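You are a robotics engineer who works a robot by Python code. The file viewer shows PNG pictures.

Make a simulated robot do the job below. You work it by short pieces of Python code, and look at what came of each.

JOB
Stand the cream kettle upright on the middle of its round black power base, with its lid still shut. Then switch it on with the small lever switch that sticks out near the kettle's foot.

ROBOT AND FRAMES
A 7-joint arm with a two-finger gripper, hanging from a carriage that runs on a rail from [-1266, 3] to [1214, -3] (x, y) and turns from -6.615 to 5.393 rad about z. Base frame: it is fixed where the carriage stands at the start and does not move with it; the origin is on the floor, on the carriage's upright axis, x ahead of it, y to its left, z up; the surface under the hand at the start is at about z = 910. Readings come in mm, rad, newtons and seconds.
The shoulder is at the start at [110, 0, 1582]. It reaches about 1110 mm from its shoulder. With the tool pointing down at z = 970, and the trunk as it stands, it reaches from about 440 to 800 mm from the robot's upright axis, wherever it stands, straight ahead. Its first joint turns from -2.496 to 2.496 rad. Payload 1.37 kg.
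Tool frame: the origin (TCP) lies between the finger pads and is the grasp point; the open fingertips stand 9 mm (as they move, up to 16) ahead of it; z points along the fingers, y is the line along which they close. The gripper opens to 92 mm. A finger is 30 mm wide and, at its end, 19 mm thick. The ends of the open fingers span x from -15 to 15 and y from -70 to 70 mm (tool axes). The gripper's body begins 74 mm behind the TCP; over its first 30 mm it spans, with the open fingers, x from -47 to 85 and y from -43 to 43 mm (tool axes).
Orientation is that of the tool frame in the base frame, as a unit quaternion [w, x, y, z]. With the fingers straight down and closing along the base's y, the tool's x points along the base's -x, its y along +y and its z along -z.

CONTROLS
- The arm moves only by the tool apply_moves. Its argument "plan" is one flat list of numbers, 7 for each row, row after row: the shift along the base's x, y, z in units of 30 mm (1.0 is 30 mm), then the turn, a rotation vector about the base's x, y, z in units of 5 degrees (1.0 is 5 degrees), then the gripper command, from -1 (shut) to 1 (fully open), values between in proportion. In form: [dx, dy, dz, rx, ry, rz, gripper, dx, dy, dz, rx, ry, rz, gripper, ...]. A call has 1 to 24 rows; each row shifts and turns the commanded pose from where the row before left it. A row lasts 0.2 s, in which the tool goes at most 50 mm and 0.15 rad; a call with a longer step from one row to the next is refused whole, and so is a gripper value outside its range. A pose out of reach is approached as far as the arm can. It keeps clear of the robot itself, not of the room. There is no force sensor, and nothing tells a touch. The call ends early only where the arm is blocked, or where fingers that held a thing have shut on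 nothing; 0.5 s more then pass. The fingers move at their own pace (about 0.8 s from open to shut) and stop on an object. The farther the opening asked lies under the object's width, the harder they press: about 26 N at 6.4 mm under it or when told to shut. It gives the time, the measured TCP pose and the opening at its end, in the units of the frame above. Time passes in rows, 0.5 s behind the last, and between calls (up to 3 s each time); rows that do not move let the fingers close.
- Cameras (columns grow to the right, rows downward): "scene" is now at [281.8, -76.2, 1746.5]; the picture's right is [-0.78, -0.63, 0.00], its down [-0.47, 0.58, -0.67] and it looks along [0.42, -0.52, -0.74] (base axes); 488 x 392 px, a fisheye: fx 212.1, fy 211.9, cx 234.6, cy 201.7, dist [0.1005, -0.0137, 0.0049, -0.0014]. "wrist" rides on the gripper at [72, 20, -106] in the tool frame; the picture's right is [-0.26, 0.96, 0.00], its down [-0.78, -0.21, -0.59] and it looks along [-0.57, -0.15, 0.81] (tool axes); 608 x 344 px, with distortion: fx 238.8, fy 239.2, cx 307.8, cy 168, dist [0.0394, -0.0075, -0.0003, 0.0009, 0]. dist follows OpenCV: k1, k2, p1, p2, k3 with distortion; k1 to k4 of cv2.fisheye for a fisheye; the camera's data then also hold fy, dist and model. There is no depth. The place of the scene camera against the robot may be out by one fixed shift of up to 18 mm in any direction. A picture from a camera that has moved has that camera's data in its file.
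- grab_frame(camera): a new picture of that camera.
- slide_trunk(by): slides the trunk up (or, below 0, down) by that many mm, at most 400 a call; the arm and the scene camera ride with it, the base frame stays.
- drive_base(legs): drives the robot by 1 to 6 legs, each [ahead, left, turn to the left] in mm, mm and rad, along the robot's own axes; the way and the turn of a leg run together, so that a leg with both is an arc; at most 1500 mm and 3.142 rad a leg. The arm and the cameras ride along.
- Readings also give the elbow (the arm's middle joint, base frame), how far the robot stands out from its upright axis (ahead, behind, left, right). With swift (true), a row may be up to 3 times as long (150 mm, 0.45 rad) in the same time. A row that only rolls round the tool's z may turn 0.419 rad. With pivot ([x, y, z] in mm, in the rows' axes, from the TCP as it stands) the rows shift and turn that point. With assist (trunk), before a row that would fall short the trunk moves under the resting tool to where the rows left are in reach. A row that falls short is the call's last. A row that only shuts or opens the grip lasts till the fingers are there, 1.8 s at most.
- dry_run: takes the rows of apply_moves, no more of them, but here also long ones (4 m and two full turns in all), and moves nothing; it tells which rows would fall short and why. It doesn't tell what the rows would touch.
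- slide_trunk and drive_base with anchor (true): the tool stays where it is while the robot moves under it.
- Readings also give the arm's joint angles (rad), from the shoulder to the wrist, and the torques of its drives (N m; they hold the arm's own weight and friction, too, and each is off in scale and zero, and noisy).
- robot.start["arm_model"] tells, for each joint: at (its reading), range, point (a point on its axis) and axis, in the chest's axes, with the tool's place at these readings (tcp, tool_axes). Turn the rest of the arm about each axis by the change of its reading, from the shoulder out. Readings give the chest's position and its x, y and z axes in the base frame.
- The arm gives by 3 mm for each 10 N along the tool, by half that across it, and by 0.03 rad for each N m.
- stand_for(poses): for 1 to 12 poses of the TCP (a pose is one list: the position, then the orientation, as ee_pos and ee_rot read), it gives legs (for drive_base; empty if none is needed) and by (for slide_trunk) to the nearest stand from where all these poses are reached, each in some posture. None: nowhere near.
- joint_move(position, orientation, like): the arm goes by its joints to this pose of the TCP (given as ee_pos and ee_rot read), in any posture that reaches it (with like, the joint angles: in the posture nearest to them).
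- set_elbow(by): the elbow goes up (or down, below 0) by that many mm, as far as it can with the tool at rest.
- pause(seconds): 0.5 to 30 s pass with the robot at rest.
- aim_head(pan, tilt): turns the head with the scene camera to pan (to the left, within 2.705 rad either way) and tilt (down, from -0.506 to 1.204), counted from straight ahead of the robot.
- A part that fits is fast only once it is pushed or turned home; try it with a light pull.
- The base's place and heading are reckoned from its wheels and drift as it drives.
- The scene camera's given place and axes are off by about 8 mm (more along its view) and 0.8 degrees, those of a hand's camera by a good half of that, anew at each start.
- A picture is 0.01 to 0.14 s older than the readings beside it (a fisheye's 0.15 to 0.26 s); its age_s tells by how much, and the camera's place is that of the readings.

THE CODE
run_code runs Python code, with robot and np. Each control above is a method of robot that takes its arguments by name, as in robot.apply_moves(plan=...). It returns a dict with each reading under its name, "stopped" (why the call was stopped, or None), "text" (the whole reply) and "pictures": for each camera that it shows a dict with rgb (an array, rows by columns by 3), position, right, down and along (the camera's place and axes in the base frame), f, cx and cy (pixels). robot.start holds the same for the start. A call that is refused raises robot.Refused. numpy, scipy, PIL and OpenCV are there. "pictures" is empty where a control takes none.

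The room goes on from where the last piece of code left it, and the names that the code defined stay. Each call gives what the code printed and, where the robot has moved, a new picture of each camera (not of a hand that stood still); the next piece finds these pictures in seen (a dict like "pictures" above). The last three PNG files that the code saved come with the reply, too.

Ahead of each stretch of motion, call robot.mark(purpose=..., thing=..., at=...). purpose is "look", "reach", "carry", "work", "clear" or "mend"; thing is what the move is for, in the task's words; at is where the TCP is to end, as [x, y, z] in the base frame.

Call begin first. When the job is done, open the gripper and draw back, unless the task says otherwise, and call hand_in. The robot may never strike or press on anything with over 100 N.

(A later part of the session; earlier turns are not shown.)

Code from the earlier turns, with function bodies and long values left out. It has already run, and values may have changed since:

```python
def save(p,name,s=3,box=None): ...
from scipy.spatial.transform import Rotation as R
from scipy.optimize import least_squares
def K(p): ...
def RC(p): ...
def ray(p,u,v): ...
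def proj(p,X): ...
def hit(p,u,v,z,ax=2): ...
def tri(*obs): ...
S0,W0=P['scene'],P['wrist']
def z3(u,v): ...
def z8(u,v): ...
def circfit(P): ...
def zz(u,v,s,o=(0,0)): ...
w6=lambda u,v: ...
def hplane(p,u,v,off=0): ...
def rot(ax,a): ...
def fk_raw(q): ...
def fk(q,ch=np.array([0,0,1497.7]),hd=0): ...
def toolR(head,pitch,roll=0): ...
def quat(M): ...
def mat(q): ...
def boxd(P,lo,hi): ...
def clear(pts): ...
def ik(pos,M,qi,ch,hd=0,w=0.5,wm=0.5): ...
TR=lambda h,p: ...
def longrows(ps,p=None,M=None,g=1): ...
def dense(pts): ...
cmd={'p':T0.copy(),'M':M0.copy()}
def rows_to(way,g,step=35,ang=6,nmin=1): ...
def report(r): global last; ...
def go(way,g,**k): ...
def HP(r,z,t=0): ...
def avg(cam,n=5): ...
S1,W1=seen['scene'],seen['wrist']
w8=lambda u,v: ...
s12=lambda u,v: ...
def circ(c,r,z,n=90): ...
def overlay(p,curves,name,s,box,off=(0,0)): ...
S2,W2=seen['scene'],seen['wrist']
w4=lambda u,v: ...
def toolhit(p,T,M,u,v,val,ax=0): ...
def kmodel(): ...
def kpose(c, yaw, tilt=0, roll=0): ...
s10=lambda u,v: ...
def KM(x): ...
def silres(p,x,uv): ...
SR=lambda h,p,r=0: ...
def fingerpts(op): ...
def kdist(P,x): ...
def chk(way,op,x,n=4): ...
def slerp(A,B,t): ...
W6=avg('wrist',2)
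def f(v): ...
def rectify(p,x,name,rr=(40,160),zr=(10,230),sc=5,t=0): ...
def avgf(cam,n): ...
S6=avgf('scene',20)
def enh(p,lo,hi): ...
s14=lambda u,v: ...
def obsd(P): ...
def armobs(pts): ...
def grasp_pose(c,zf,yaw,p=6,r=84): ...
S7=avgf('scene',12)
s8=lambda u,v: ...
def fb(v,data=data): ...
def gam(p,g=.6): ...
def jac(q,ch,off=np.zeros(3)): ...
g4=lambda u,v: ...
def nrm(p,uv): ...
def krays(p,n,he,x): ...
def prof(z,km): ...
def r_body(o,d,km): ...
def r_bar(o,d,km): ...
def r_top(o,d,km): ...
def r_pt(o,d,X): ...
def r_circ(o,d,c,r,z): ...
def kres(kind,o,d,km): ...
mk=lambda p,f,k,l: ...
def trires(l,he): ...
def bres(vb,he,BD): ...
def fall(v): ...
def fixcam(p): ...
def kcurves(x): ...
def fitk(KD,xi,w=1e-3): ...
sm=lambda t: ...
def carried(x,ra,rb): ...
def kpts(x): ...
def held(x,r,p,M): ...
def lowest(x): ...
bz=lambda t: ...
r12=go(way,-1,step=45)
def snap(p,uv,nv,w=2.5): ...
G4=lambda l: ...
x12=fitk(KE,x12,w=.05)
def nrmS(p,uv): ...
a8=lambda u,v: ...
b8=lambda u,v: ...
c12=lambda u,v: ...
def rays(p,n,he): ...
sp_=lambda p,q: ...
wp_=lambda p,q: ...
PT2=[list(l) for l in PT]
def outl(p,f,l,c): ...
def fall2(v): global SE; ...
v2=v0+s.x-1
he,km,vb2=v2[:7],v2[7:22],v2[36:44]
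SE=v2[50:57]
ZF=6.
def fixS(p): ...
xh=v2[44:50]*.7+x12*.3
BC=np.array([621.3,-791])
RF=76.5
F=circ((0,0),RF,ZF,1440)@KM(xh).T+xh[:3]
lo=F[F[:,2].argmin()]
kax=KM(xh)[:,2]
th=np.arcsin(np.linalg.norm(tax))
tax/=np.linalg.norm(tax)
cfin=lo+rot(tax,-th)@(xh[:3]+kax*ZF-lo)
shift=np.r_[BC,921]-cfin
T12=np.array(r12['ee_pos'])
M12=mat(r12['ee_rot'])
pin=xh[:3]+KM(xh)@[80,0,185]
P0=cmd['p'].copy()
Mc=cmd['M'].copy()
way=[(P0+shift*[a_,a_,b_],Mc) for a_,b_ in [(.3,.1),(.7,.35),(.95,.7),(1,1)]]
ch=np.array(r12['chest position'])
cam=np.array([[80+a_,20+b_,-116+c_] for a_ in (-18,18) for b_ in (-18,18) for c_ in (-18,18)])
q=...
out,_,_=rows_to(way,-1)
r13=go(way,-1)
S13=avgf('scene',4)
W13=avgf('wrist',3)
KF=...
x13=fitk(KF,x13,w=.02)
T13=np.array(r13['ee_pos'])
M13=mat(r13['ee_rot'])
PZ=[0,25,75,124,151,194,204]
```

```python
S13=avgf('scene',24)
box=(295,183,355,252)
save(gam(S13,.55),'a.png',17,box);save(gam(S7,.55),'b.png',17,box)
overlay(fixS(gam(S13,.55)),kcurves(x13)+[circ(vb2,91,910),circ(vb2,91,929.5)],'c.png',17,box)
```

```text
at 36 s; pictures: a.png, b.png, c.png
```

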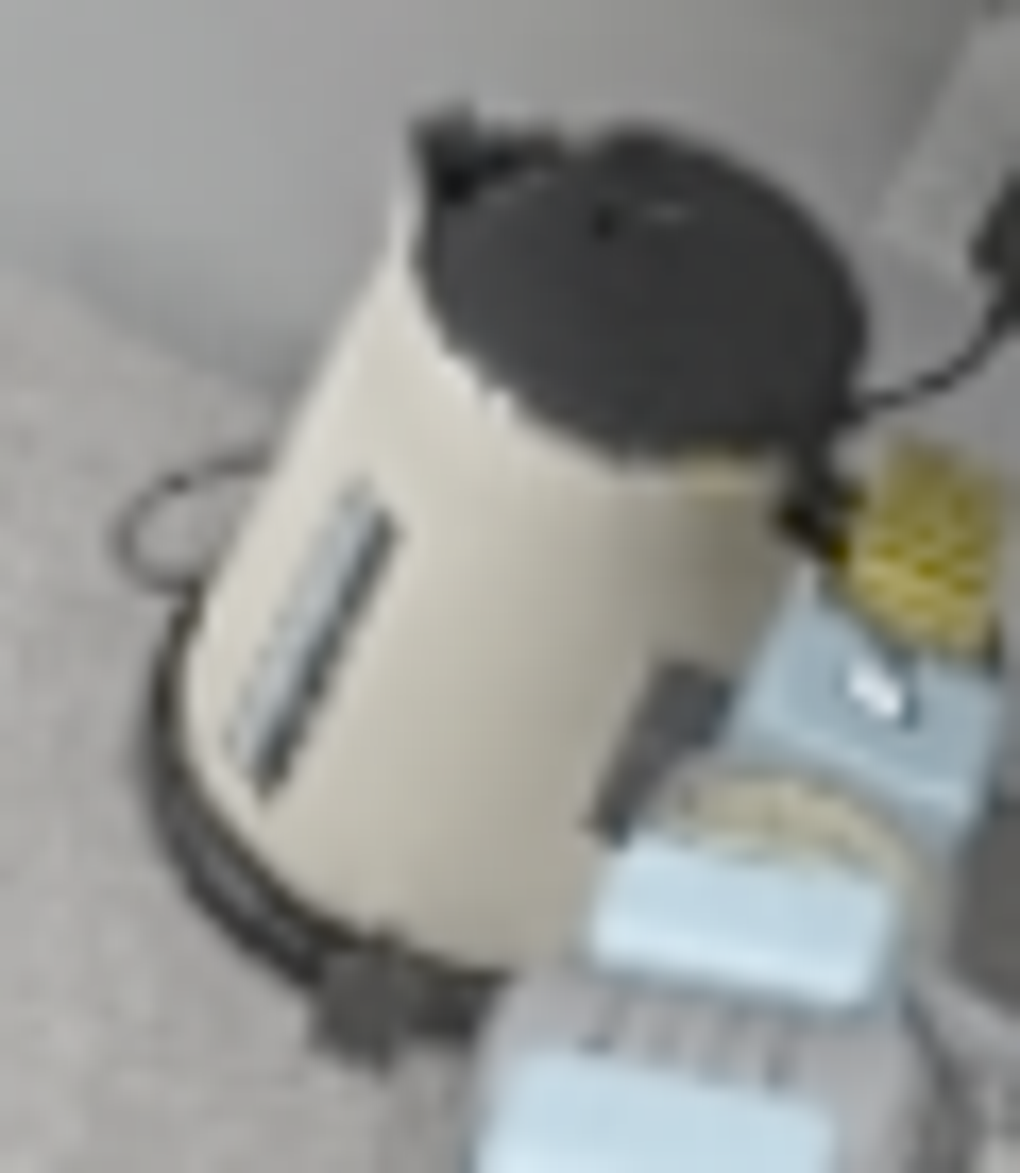

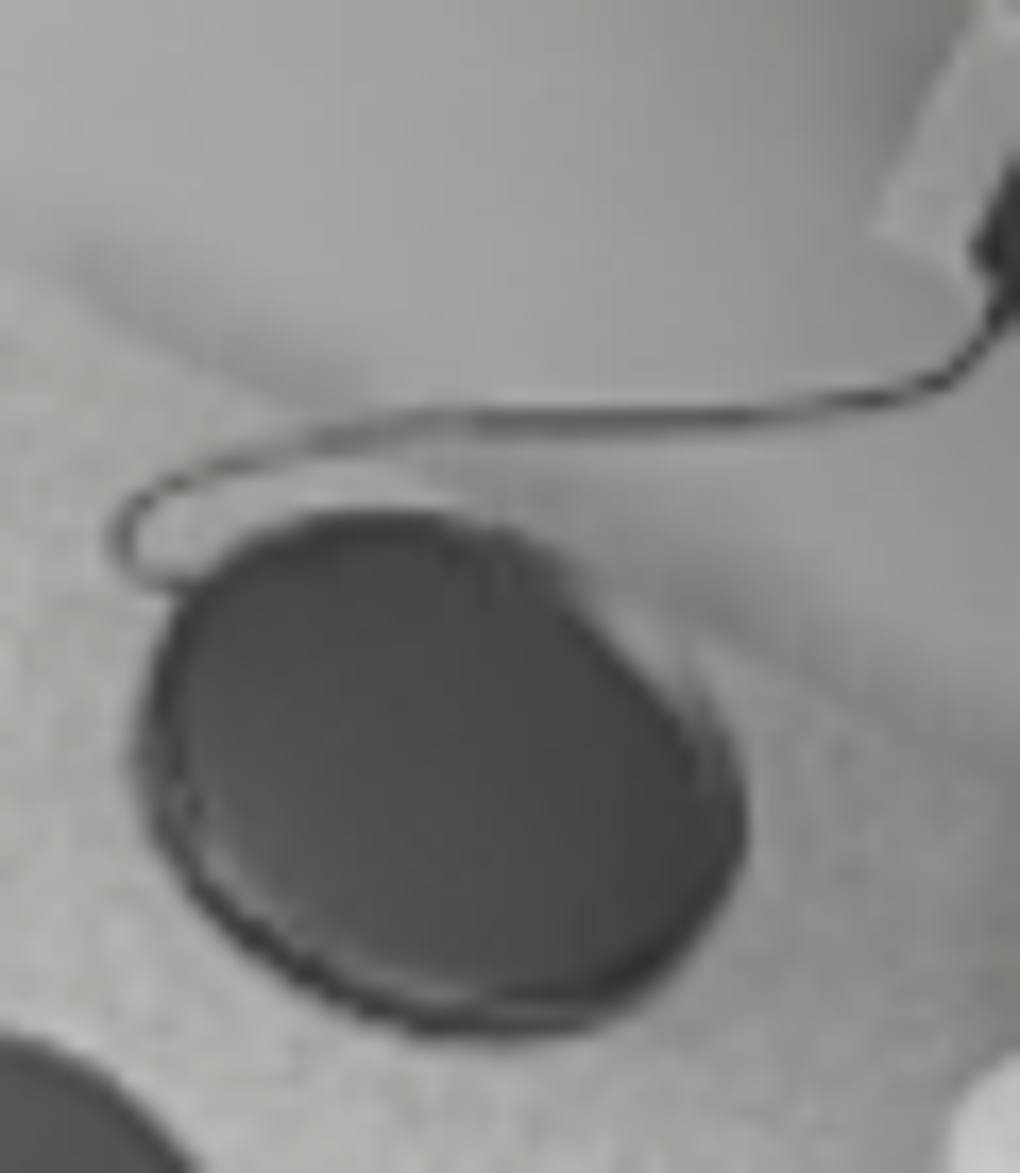

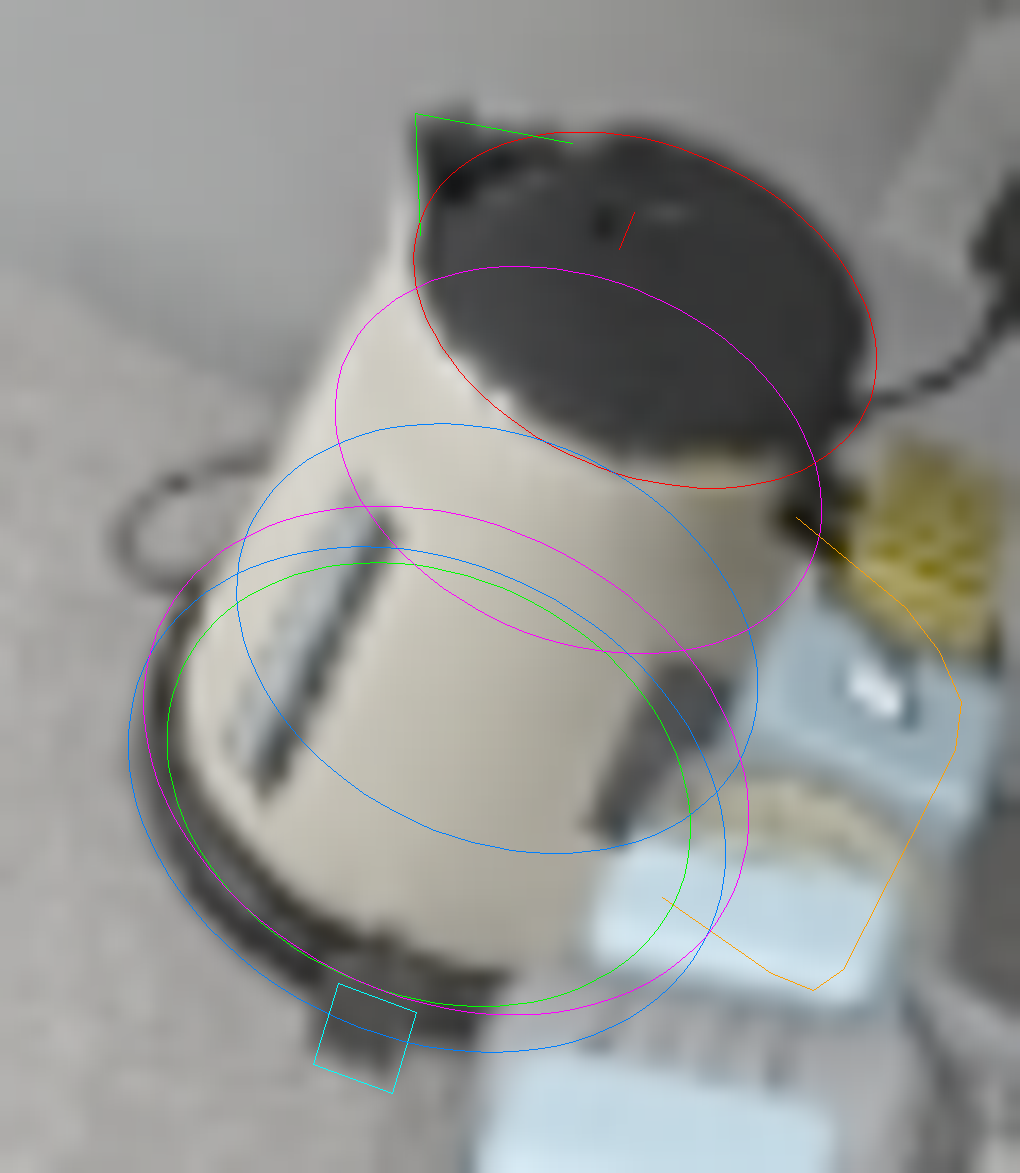

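```python
xk=np.r_[622,-786,921,160,0,0]
P0=cmd['p'].copy();Mc=cmd['M'].copy();zt=Mc[:,2]
la=np.radians(101);ul=np.array([np.cos(la),np.sin(la),0]);LP=lambda r,z: np.r_[xk[:2],z]+ul*r
way1=[(P0-zt*22+[0,0,0],Mc),(P0-zt*48+[2,0,-1],SR(-87,12))]
way2=[(np.array([565,-680,1108.]),SR(-88,21,4)),(np.array([592,-668,1092.]),SR(-88,32,20)),(np.array([604,-666,1052.]),SR(-86,46,56)),(LP(113,1003),SR(-82,55,90))]
chk(way1+way2,45,x13)
q=np.array(r13['joint angles']);ch=np.array(r13['chest position']);p_,M_=P0,Mc
for p,M in way1+way2:
    for t in (.5,1):
        pp=p_+(p-p_)*t;MM=slerp(M_,M,t);q,e=ik(pp,MM,q,ch,w=.5,wm=.3)
        print(pp.round(),'hand',obsd(fingerpts(45)@MM.T+pp).min().round(),'cam',obsd(cam@MM.T+pp).min().round(),'arm',round(armobs(fk(q,ch)[0])),q.round(2))
    p_,M_=p,M
print(robot.dry_run(plan=longrows(way1+way2+[(LP(110,955),way2[-1][1])],P0,Mc,0))['text'],len(rows_to(way1+way2,0,step=20,ang=8.4)[0]))
```

```text
[ 538. -726. 1107.] [  8.5   3.9   1.  153.6]
[ 538. -700. 1110.] [ 20.3   4.8  10.3 157.3]
[ 565. -680. 1108.] [ 23.   25.5  22.8 157.2]
[ 592. -668. 1092.] [ 17.7  36.7  28.3 141.1]
[ 604. -666. 1052.] [ 17.4  40.1  36.9 112. ]
[ 600. -675. 1003.] [13.5 50.9 63.1 78.8]
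[ 539. -736. 1106.] hand 15.0 cam 23.0 arm 25 [ 1.35  0.13 -0.01  0.37 -0.39 -0.15 -1.25]
[ 538. -726. 1107.] hand 16.0 cam 23.0 arm 28 [ 1.34  0.12 -0.01  0.38 -0.38 -0.16 -1.25]
[ 538. -713. 1109.] hand 16.0 cam 27.0 arm 36 [ 1.33  0.11 -0.01  0.41 -0.36 -0.19 -1.27]
[ 538. -700. 1110.] hand 19.0 cam 31.0 arm 44 [ 1.32  0.1  -0.01  0.43 -0.34 -0.22 -1.28]
[ 552. -690. 1109.] hand 22.0 cam 35.0 arm 60 [ 1.3   0.1  -0.03  0.44 -0.36 -0.27 -1.27]
[ 565. -680. 1108.] hand 25.0 cam 39.0 arm 77 [ 1.27  0.1  -0.05  0.46 -0.39 -0.32 -1.26]
[ 578. -674. 1100.] hand 15.0 cam 30.0 arm 90 [ 1.27  0.11 -0.09  0.46 -0.43 -0.36 -1.16]
[ 592. -668. 1092.] hand 20.0 cam 26.0 arm 101 [ 1.27  0.12 -0.12  0.46 -0.46 -0.4  -1.06]
[ 598. -667. 1072.] hand 27.0 cam 31.0 arm 101 [ 1.31  0.14 -0.17  0.44 -0.51 -0.43 -0.79]
[ 604. -666. 1052.] hand 14.0 cam 45.0 arm 97 [ 1.38  0.16 -0.22  0.42 -0.51 -0.46 -0.53]
[ 602. -671. 1028.] hand 22.0 cam 66.0 arm 83 [ 1.44  0.17 -0.24  0.39 -0.5  -0.46 -0.26]
[ 600. -675. 1003.] hand 39.0 cam 86.0 arm 68 [ 1.51  0.19 -0.25  0.36 -0.46 -0.46 -0.  ]
every row is in reach 18
at 36 s; pictures: scene, wrist
```

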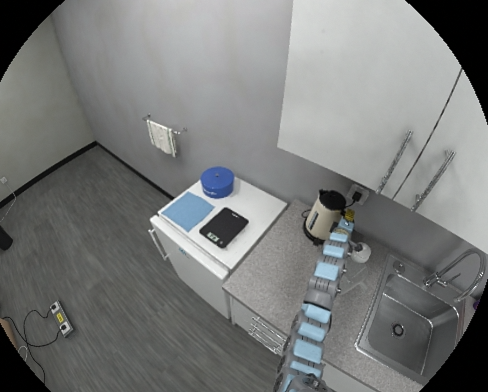

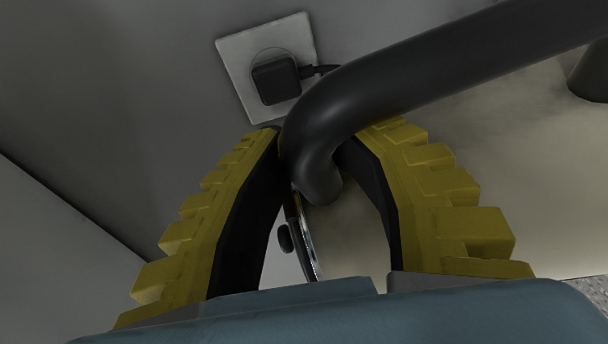

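```python
robot.mark(purpose='clear',thing='cream kettle',at=[float(x) for x in way1[-1][0]])
r14=robot.apply_moves(plan=[0,0,0,0,0,0,0.12]);report(r14)
W14=avgf('wrist',2);S14=avgf('scene',8)
save(gam(W14),'w1.png',4,(250,0,608,300))
overlay(fixS(gam(S14,.55)),kcurves(xk)+[circ(vb2,91,910),circ(vb2,91,929.5)],'c.png',17,box)
```

```text
t: 37.7
ee_pos: [538.9, -747.7, 1105.6]
ee_rot: [0.008, -0.038, 0.754, -0.656]
opening: 52.1
joint angles: [1.354, 0.14, -0.014, 0.354, -0.407, -0.143, -1.236]
joint torques: [-1.37, 19.73, 1.85, 5.53, -0.36, 0.8, -0.36]
elbow: [482.6, -278.7, 1094.1]
joints allow a turn about the tool's z of: [6.283, -2.967]
trunk travel left (down, up): [-415.0, 166.0]
robot x, y, heading: [299.0, -3.1, -0.001]
stands out: [352.0, 140.0, 100.0, 769.0]
chest position: [300.5, -0.9, 1497.9]
chest axes: [[1.0, 0.0, -0.0001], [0.0, 1.0, 0.0001], [0.0001, -0.0001, 1.0]]
head pan, tilt: [-0.89, 0.834]
stopped None
clear [264. 184.] err [-0.505 -0.451  1.219] [ 0.179  0.413 -0.155]
at 38 s; pictures: scene, wrist, w1.png, c.png
```

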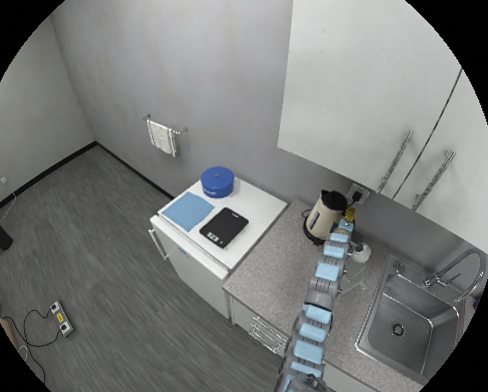

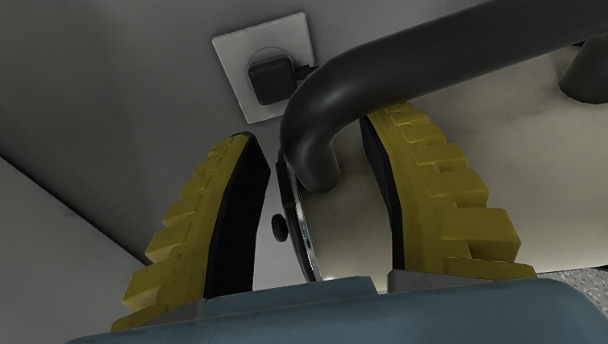

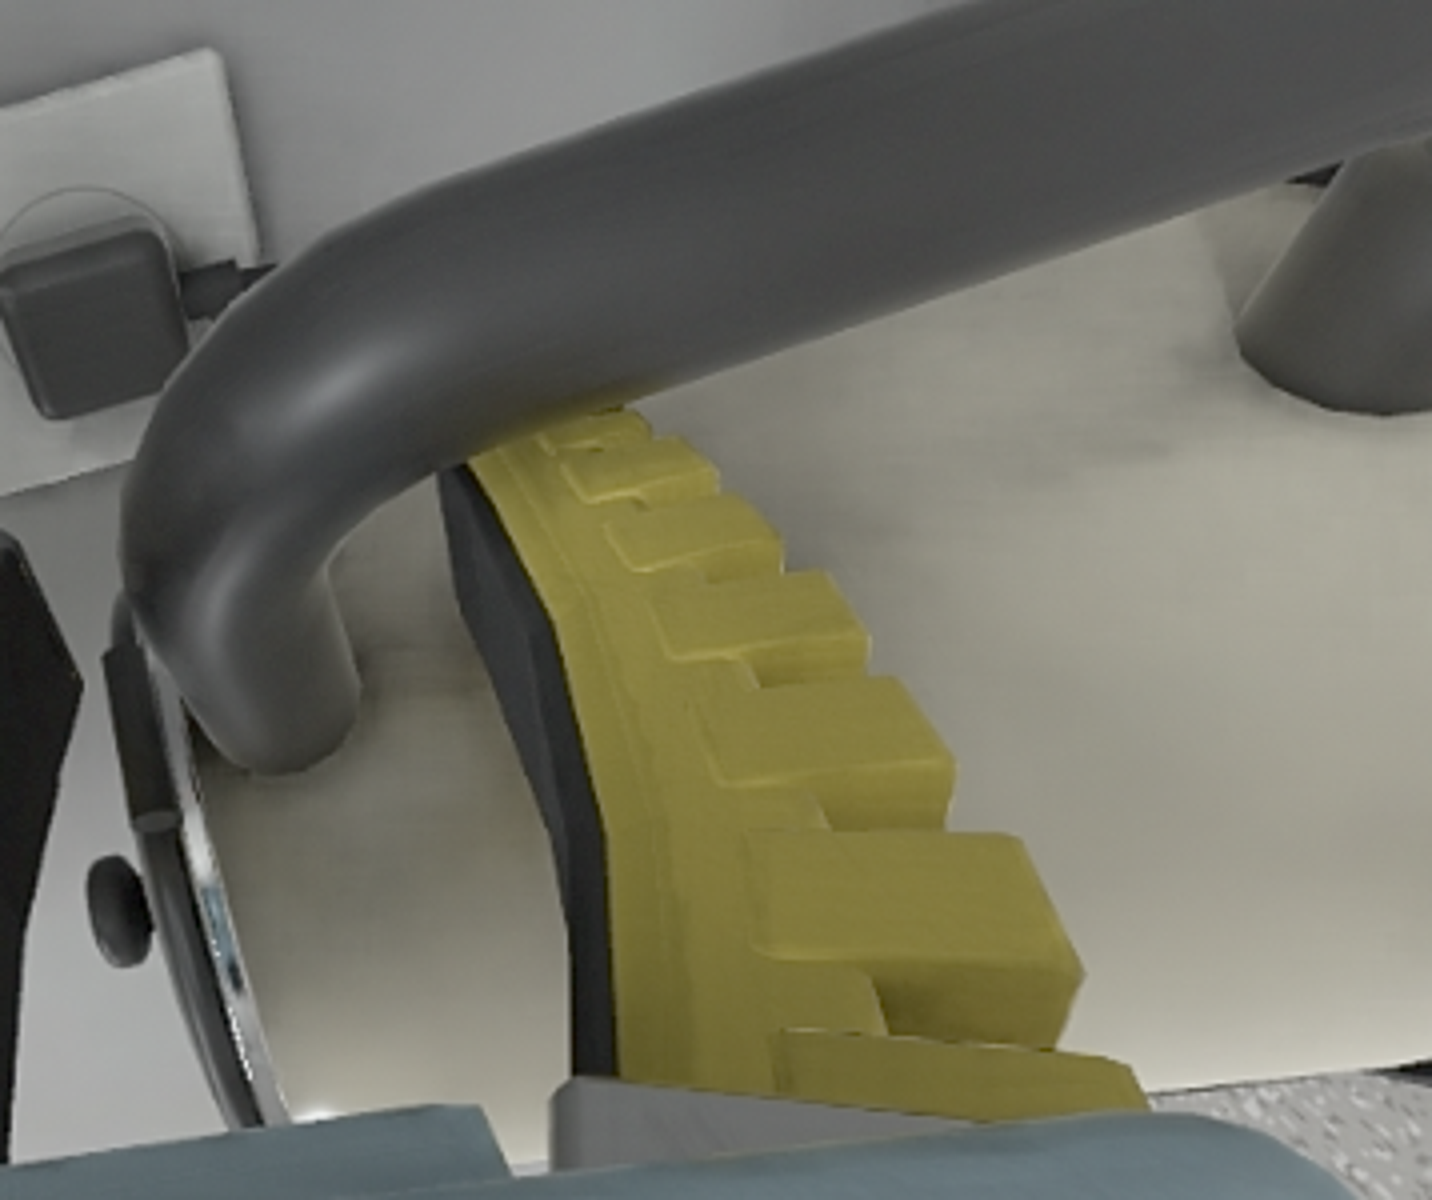

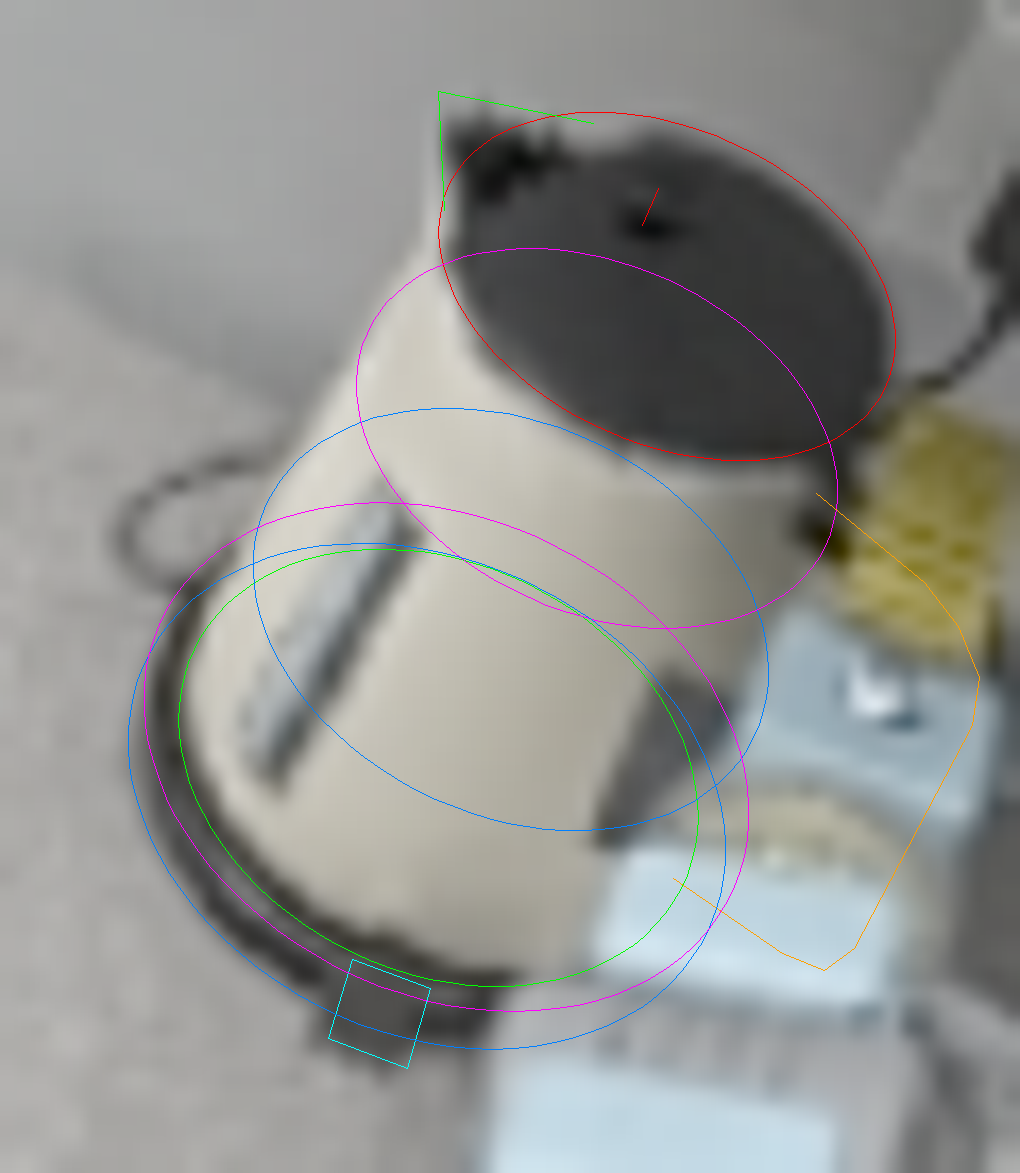

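```python
W14=avgf('wrist',3)
KG=[(W14,'body',nrm(W14,snap(W14,G4([(1160,1094),(1270,1082),(1385,1068)]),(0.13,1)))),
(W14,'bar',nrm(W14,snap(W14,G4([(520,155),(750,75),(950,8),(680,385),(850,327),(1100,246),(1270,188)]),(.33,.94)))),mk(W14,g4,'hR',[(155,821)]),mk(W14,g4,'hL',[(121,650)]),mk(W14,g4,'knob',[(120,911)]),
(W14,'lid',nrm(W14,snap(W14,G4([(172,990),(200,1065),(225,1118)]),(1,-.4))))]
x14=fitk(KG,xk,w=.02);print(x14)
T14=np.array(r14['ee_pos']);M14=mat(r14['ee_rot']);print(kdist(fingerpts(52)@M14.T+T14,x14))
chk(way1,52,x14)
```

```text
res [-0.3 -0.2  0.1  0.4  0.  -0.5  0.3  0.1 -0.1 -0.1 -0.2 -0.5  0.3 -0.2
 -0.1 -0.9 -0.1 -0.5  0.5 -0.9 -0.3 -0. ] sd [0.971 0.515 0.255 0.31  0.293 0.15 ]
[ 620.173 -780.905  920.342  159.314   -0.04    -0.31 ]
[5.612 7.672 3.335]
[ 538. -726. 1107.] [  7.5   8.3   3.4 151.4]
[ 538. -700. 1110.] [ 20.5  10.3  11.6 154.3]
at 38 s; pictures: none, as the robot has not moved
```

```python
xk=np.r_[x14[:4],0,0];la=np.radians(xk[3]-59);ul=np.array([np.cos(la),np.sin(la),0])
way2=[(np.array([570,-675,1110.]),SR(-90,21,2)),(np.array([602,-662,1096.]),SR(-93,33,18)),(np.array([612,-660,1056.]),SR(-90,47,55)),(LP(114,1005),SR(-84,55,90))]
chk(way1+way2,50,x14)
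print([obsd(fingerpts(45)@M.T+p).min().round() for p,M in way2])
out,p,M=rows_to(way1+way2,0.12,step=20,ang=8.4);out=[list(r_) for r_ in out]
for i,r_ in enumerate(out):
    if i>=7: r_[6]=max(-1,0.12-.25*(i-6))
plan=[float(x) for r_ in out for x in r_];d=robot.dry_run(plan=plan)['text'];print(len(out),d)
assert d.startswith('every')
robot.mark(purpose='reach',thing='lever switch',at=[float(x) for x in p])
r15=robot.apply_moves(plan=plan);cmd.update(p=p,M=M);report(r15)
W15=avgf('wrist',4);S15=avgf('scene',6)
save(gam(W15),'w1.png',3)
overlay(fixcam(gam(W15)),[kcurves(xk)[i] for i in (1,2,4,5)]+[circ(vb2,91,910),circ(vb2,91,929.5)],'c.png',3,(0,0,608,344))
```

```text
[ 538. -726. 1107.] [  7.3   8.    2.2 152.6]
[ 538. -700. 1110.] [ 20.6  10.   11.  155.5]
[ 570. -675. 1110.] [ 28.6  32.9  28.6 156.9]
[ 602. -662. 1096.] [ 23.9  51.7  41.3 143.3]
[ 612. -660. 1056.] [ 24.3  53.2  48.5 115.4]
[ 600. -669. 1005.] [22.9 58.5 74.8 81.5]
[np.float64(30.0), np.float64(39.0), np.float64(27.0), np.float64(41.0)]
19 every row is in reach
t: 42.1
ee_pos: [601.0, -667.5, 1005.5]
ee_rot: [0.222, 0.638, 0.71, -0.199]
opening: 0.0
joint angles: [1.587, 0.176, -0.333, 0.351, -0.609, -0.452, -0.007]
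joint torques: [-0.48, 17.47, -3.46, 2.97, 0.1, 0.1, -0.34]
elbow: [562.2, -299.5, 1166.9]
joints allow a turn about the tool's z of: [2.967, -3.316]
trunk travel left (down, up): [-415.0, 166.0]
robot x, y, heading: [299.0, -3.1, -0.001]
stands out: [352.0, 140.0, 100.0, 689.0]
chest position: [301.3, -0.8, 1497.6]
chest axes: [[1.0, 0.0, 0.0], [0.0, 1.0, -0.0001], [0.0, 0.0001, 1.0]]
head pan, tilt: [-0.89, 0.834]
stopped None
clear [200. 221.] err [1.237 1.247 0.5  ] [ 0.312 -0.007  0.127]
at 42 s; pictures: scene, wrist, w1.png, c.png
```

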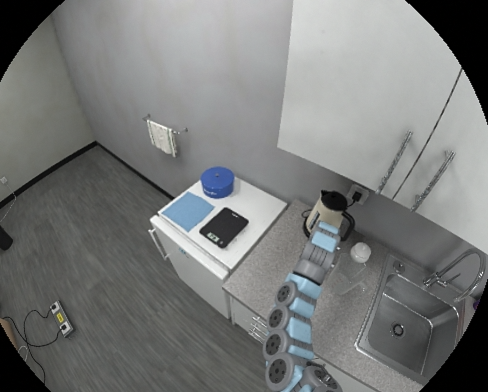

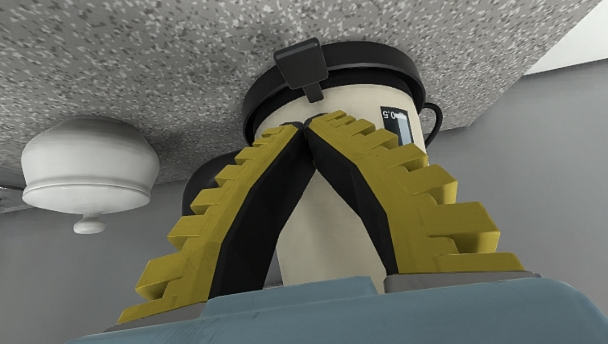

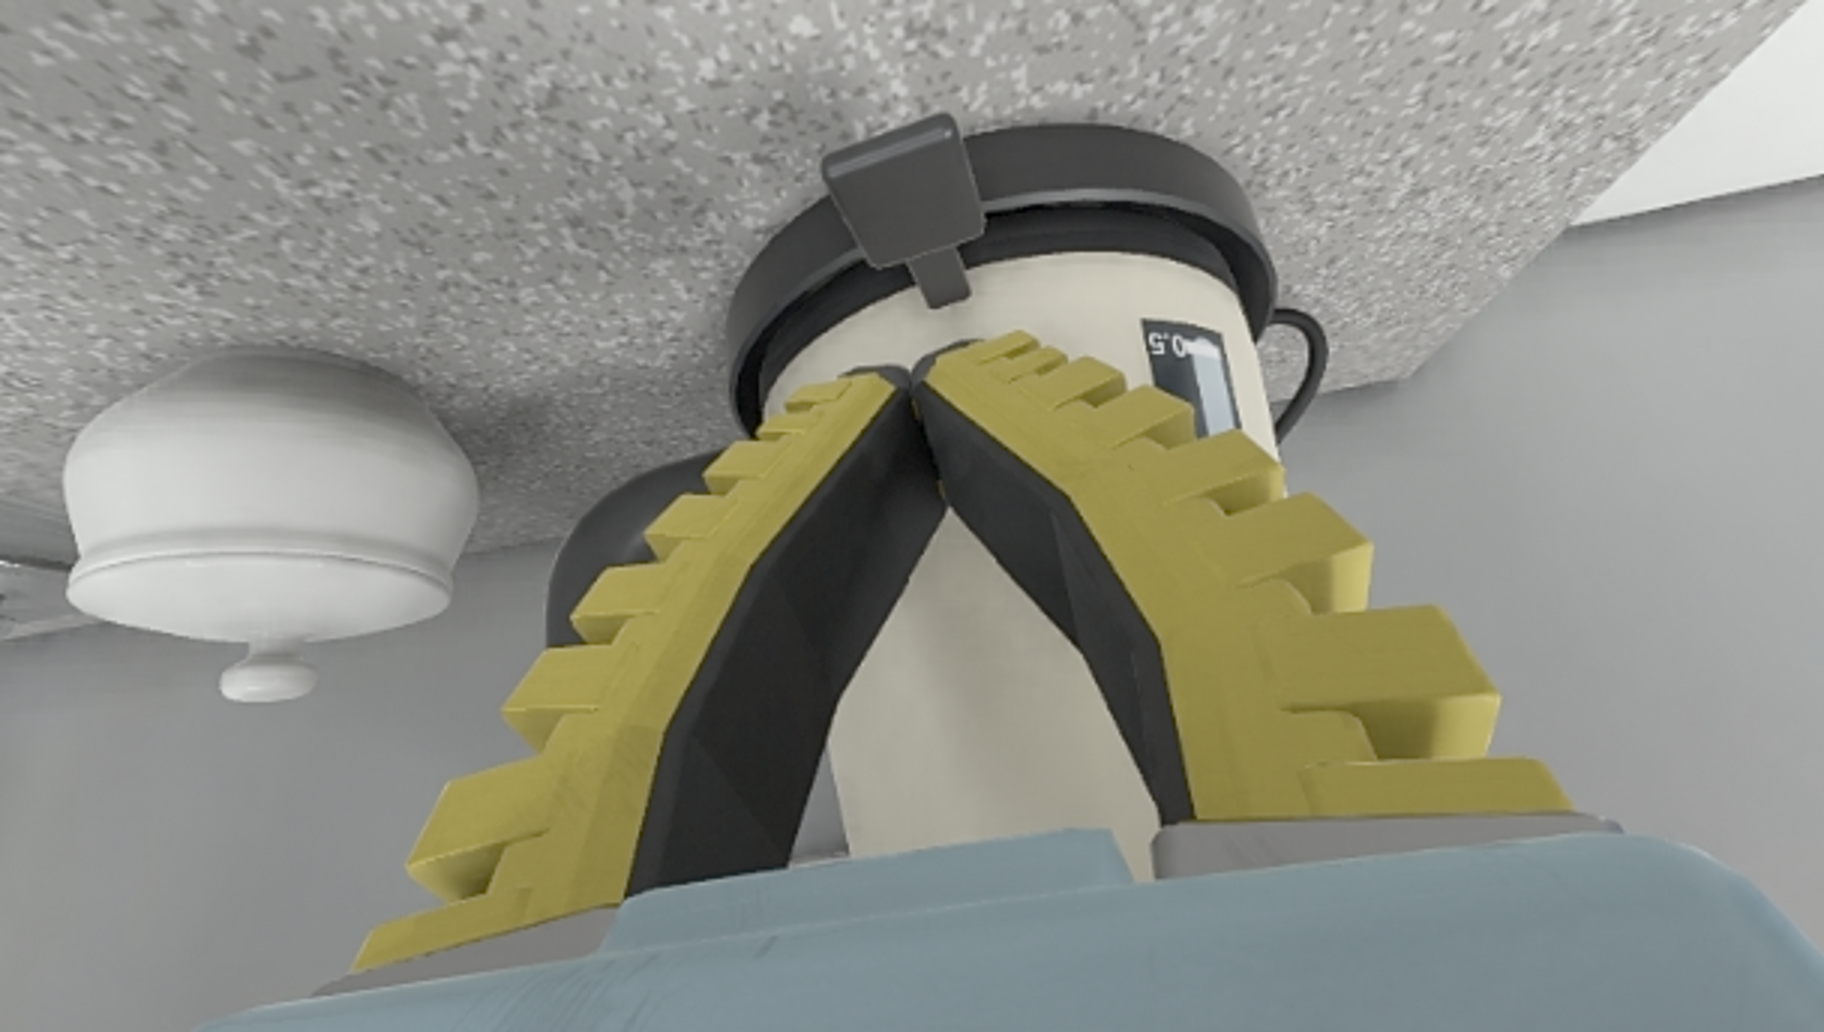

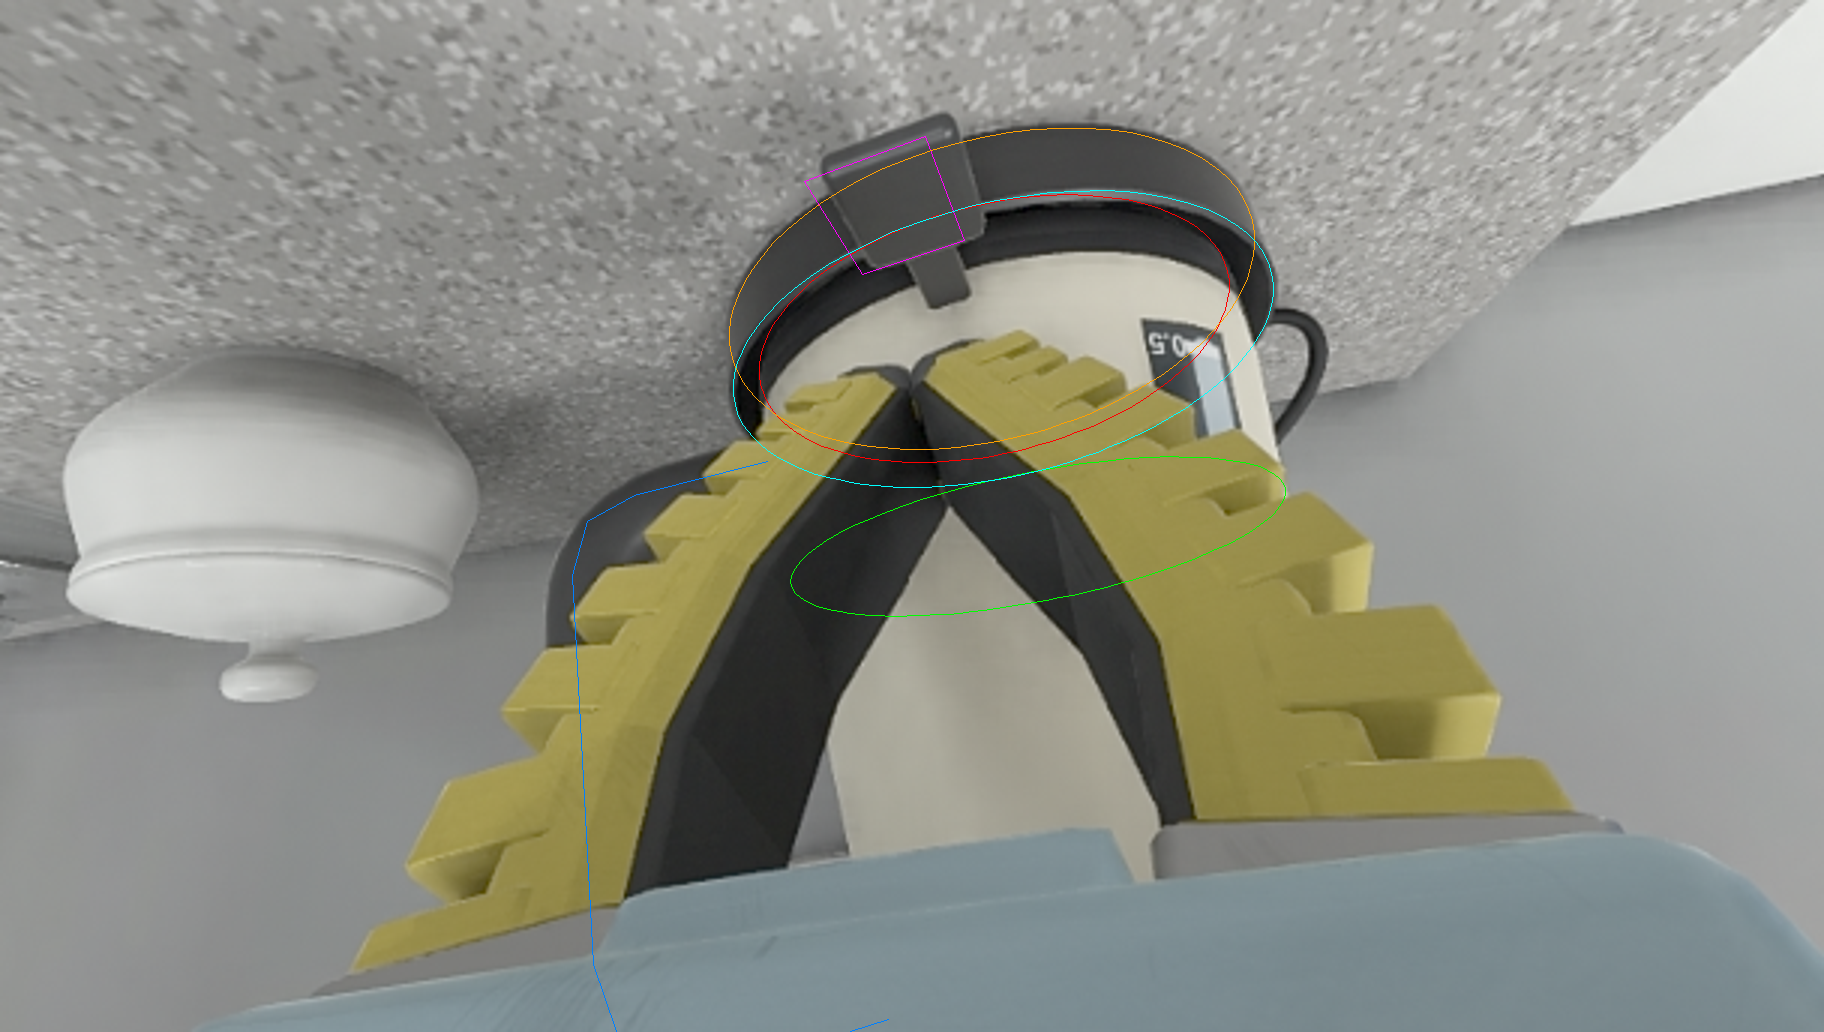

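```python
W15=avgf('wrist',8)
save(gam(W15,.5),'w1.png',8,(232,28,452,170));save(gam(W6,.6),'w2.png',8,(488,30,608,120))
```

```text
at 42 s; pictures: w1.png, w2.png
```

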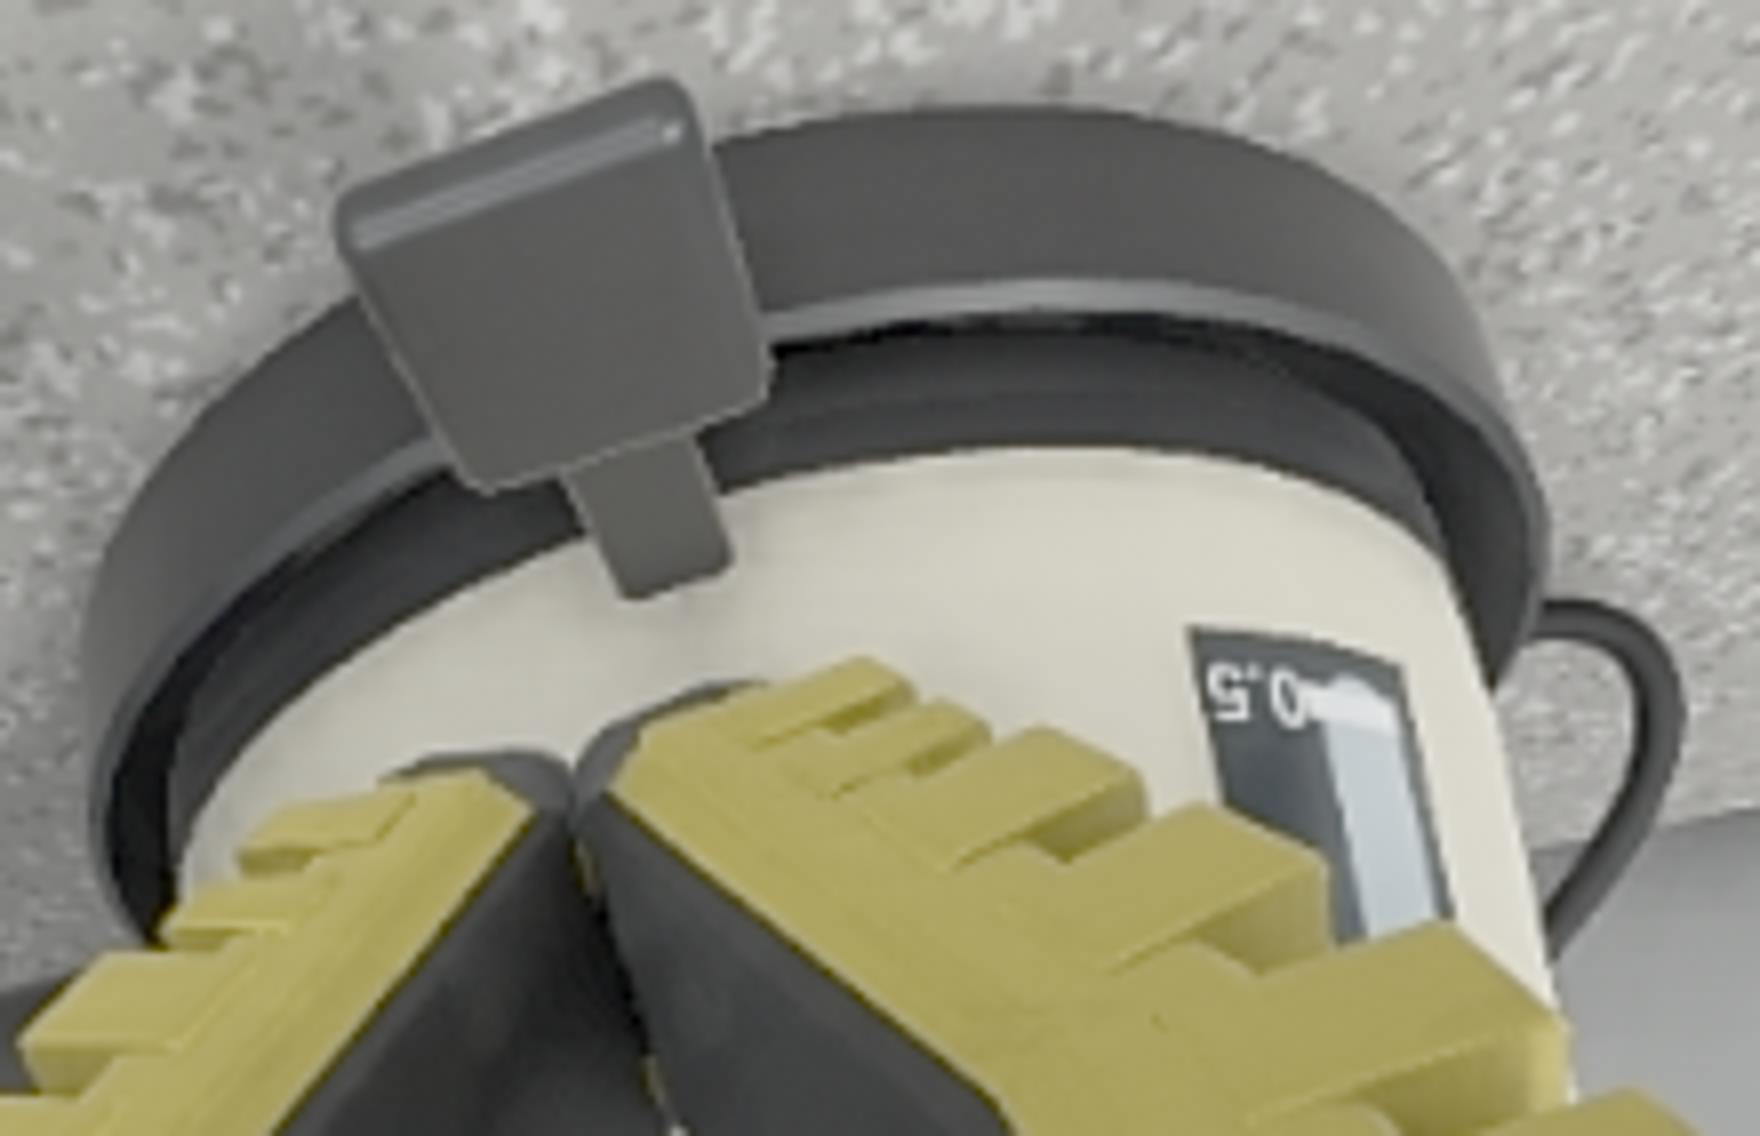

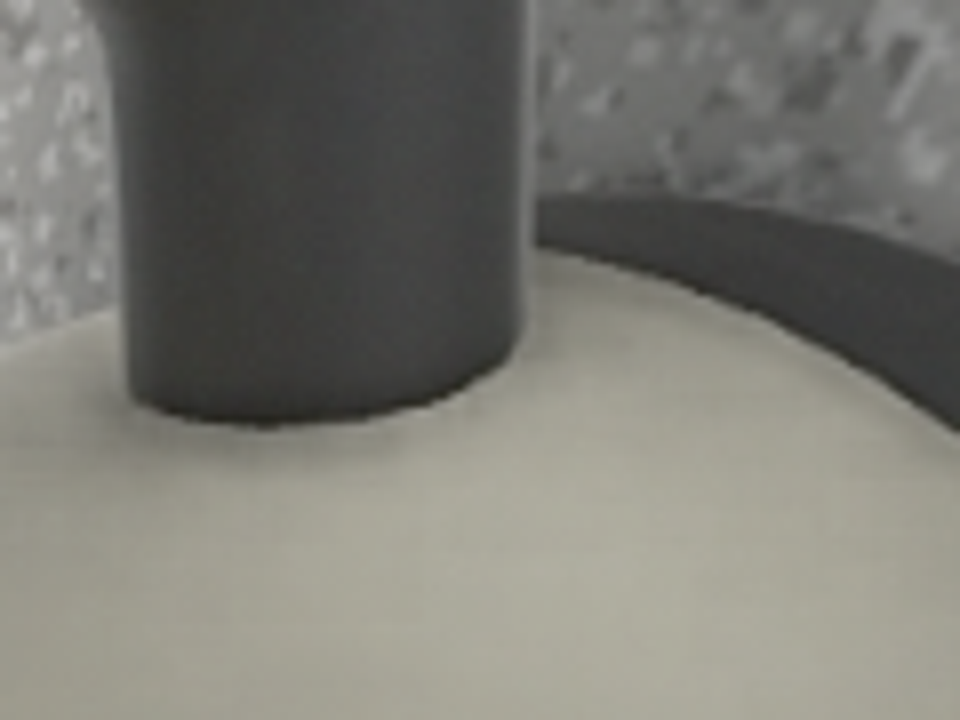

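```python
e8=lambda u,v: zz(u,v,8,(232,28));f8=lambda u,v: zz(u,v,8,(488,30));E8=lambda l:[e8(*q) for q in l]
KH=[(W15,'body',nrm(W15,snap(W15,E8([(1475,640),(1505,750),(1548,940)])+[z3(831,770),z3(846,845)],(1,-.25))))]
CR=[(0,mk(W1,w6,'c',[(135,175),(175,85),(235,18)])),(0,mk(W2,w4,'c',[(352,80),(390,15)])),(1,mk(W6,f8,'c',[(560,252),(680,285),(800,340),(940,422)])),
(2,mk(W15,e8,'c',[(190,835),(240,755),(340,662),(460,587),(570,541),(750,485),(900,455),(1080,445),(1240,460),(1360,500),(1425,548)]))]
BD2=[mk(W15,e8,'foot',[(92,600),(140,485),(230,385),(340,302),(740,140),(880,112),(1040,102),(1200,120),(1340,175),(1440,275)]),
mk(W15,e8,'top',[(1550,540),(1532,630),(1500,682),(88,790),(105,895),(140,945),(150,645),(270,530),(400,445),(800,307),(950,283),(1100,277),(1260,295),(1400,345),(1500,430)])]
LVP=[(W0,0,w6(702,78),(0,1)),(W0,0,w6(768,143),(0,-1)),(W0,0,w6(851,38),(1,-1)),(W15,2,e8(470,500),(0,1)),(W15,2,e8(778,400),(0,-1)),(W15,2,e8(338,252),(1,1)),(W15,2,e8(698,120),(1,-1))]
LVP=[(p,i,nrm(p,[q]),c) for p,i,q,c in LVP]
def lvpt(lv,c):
    a=np.radians(lv[0]);u=np.array([np.cos(a),np.sin(a),0]);v_=np.array([-np.sin(a),np.cos(a),0]);return u*lv[1+c[0]]+v_*lv[5]*c[1]+[0,0,lv[3+c[0]]]
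PT2[1]+=[wp_(W15,z3(1405,378))]
def fall3(v):
    o_=[fall2(v[:58])];he,km=v[:7],v[7:22];xs=[np.r_[v[22:26],0,0],np.r_[v[26:30],0,0],np.r_[v[58:62],0,0]]
    o_+=[kres(k,*krays(p,n,he,xs[2]),km) for p,k,n in KG+KH]+[r_circ(*krays(p,n,he,xs[i]),(0,0),v[62],v[63]) for i,(p,k,n) in CR]+[bres(v[36:44],he,BD2)/.7]
    o_+=[r_pt(*krays(p,n,he,xs[i]),lvpt(v[64:70],c)) for p,i,n,c in LVP]
    return np.concatenate(o_)
v0=np.r_[v2,x14[:4],78,20,-60,100,126,35,35,10.5]
s=least_squares(lambda d:fall3(v0+(d-1)),np.ones(70),diff_step=1e-3,loss='soft_l1',max_nfev=30);v3=v0+s.x-1;fall3(v3)
print('he',v3[:7],'\nkm',v3[7:22],'\n',v3[22:30],'\nbase',v3[36:44],'\nkettle',v3[58:62],'cream',v3[62:64],'lever',v3[64:],'rms',np.sqrt(np.mean(s.fun**2)),np.abs(s.fun).max())
print('offset',v3[58:60]-v3[36:38])
xe=np.r_[v3[58:62],0,0];pad=np.array([lvpt(v3[64:70],c) for c in [(0,1),(0,-1),(1,-1),(1,1)]])@KM(xe).T+xe[:3];print(pad,pad.mean(0))
he,km=v3[:7],v3[7:22];Wf=fixcam(W15);T15=np.array(r15['ee_pos']);M15=mat(r15['ee_rot'])
for q in (e8(572,775),z3(947,510)): print('tip',toolhit(Wf,T15,M15,*q,0,1),toolhit(Wf,T15,M15,*q,15),toolhit(Wf,T15,M15,*q,-15))
for q in ((735,680),(430,758),(865,657)): print(toolhit(Wf,T15,M15,*e8(*q),15))
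```

```text
he [-1.028  3.923 12.704  0.043 -0.199  0.023 -0.002] 
km [ 70.93  -11.196  -1.169 121.962 128.478  11.42   61.487  14.081 -12.828
 227.458  57.103 209.683   1.376 184.858 185.241] 
 [ 721.421 -438.357  903.63   186.691  638.587 -444.048  904.082  186.195] 
base [ 620.974 -788.835   90.541  910.273   90.96   930.427   81.076  922.701] 
kettle [ 620.213 -782.27   920.536  159.155] cream [78.469 22.423] lever [-60.039  96.821 124.563  30.206  30.314  12.109] rms 0.48524991428288233 1.8895049177292547
offset [-0.76   6.565]
[[ 592.918 -688.59   950.742]
 [ 616.83  -684.753  950.742]
 [ 612.435 -657.361  950.851]
 [ 588.523 -661.198  950.851]] [ 602.677 -672.976  950.796]
tip [18.079  0.    -6.032] [15.    -1.022  0.644] [-15.    -10.977  65.691]
tip [ -2.327   0.    -11.169] [ 15.      3.878 -35.086] [-15.     -2.836   6.324]
[15.     8.699  7.779]
[ 15.    -10.005   7.772]
[15.    16.213  6.353]
at 42 s; pictures: none, as the robot has not moved
```

```python
vb3=v3[36:44];ua=np.array([np.cos(np.radians(97)),np.sin(np.radians(97)),0]);bias=np.array(r15['ee_pos'])-cmd['p']
NP=lambda r,z: np.r_[xe[:2],z]+ua*r-bias
Mp=cmd['M']
robot.mark(purpose='work',thing='cream kettle',at=[float(x) for x in NP(83.5,986)])
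r16=go([(NP(r,z),Mp) for r,z in [(107,995),(98,988),(93,986),(89.5,986),(86,986),(83.5,986)]],-1)
W16=avgf('wrist',6)
save(gam(W16,.5),'w1.png',7,(212,20,472,190))
```

```text
t: 43.8
ee_pos: [608.3, -700.1, 985.3]
ee_rot: [0.222, 0.639, 0.709, -0.2]
opening: 0.0
joint angles: [1.634, 0.215, -0.312, 0.279, -0.565, -0.408, 0.101]
joint torques: [-0.59, 17.85, -2.82, 3.59, 0.04, 0.75, -0.36]
elbow: [548.2, -331.2, 1173.9]
joints allow a turn about the tool's z of: [2.793, -3.142]
trunk travel left (down, up): [-415.0, 166.0]
robot x, y, heading: [299.0, -3.1, -0.001]
stands out: [352.0, 140.0, 100.0, 721.0]
chest position: [301.3, -0.5, 1497.7]
chest axes: [[1.0, 0.0, 0.0], [0.0, 1.0, 0.0002], [0.0, -0.0002, 1.0]]
head pan, tilt: [-0.89, 0.834]
stopped None
clear [209. 200.] err [-0.5    0.539 -0.2  ] [ 0.233  0.018 -0.053]
at 44 s; pictures: scene, wrist, w1.png
```

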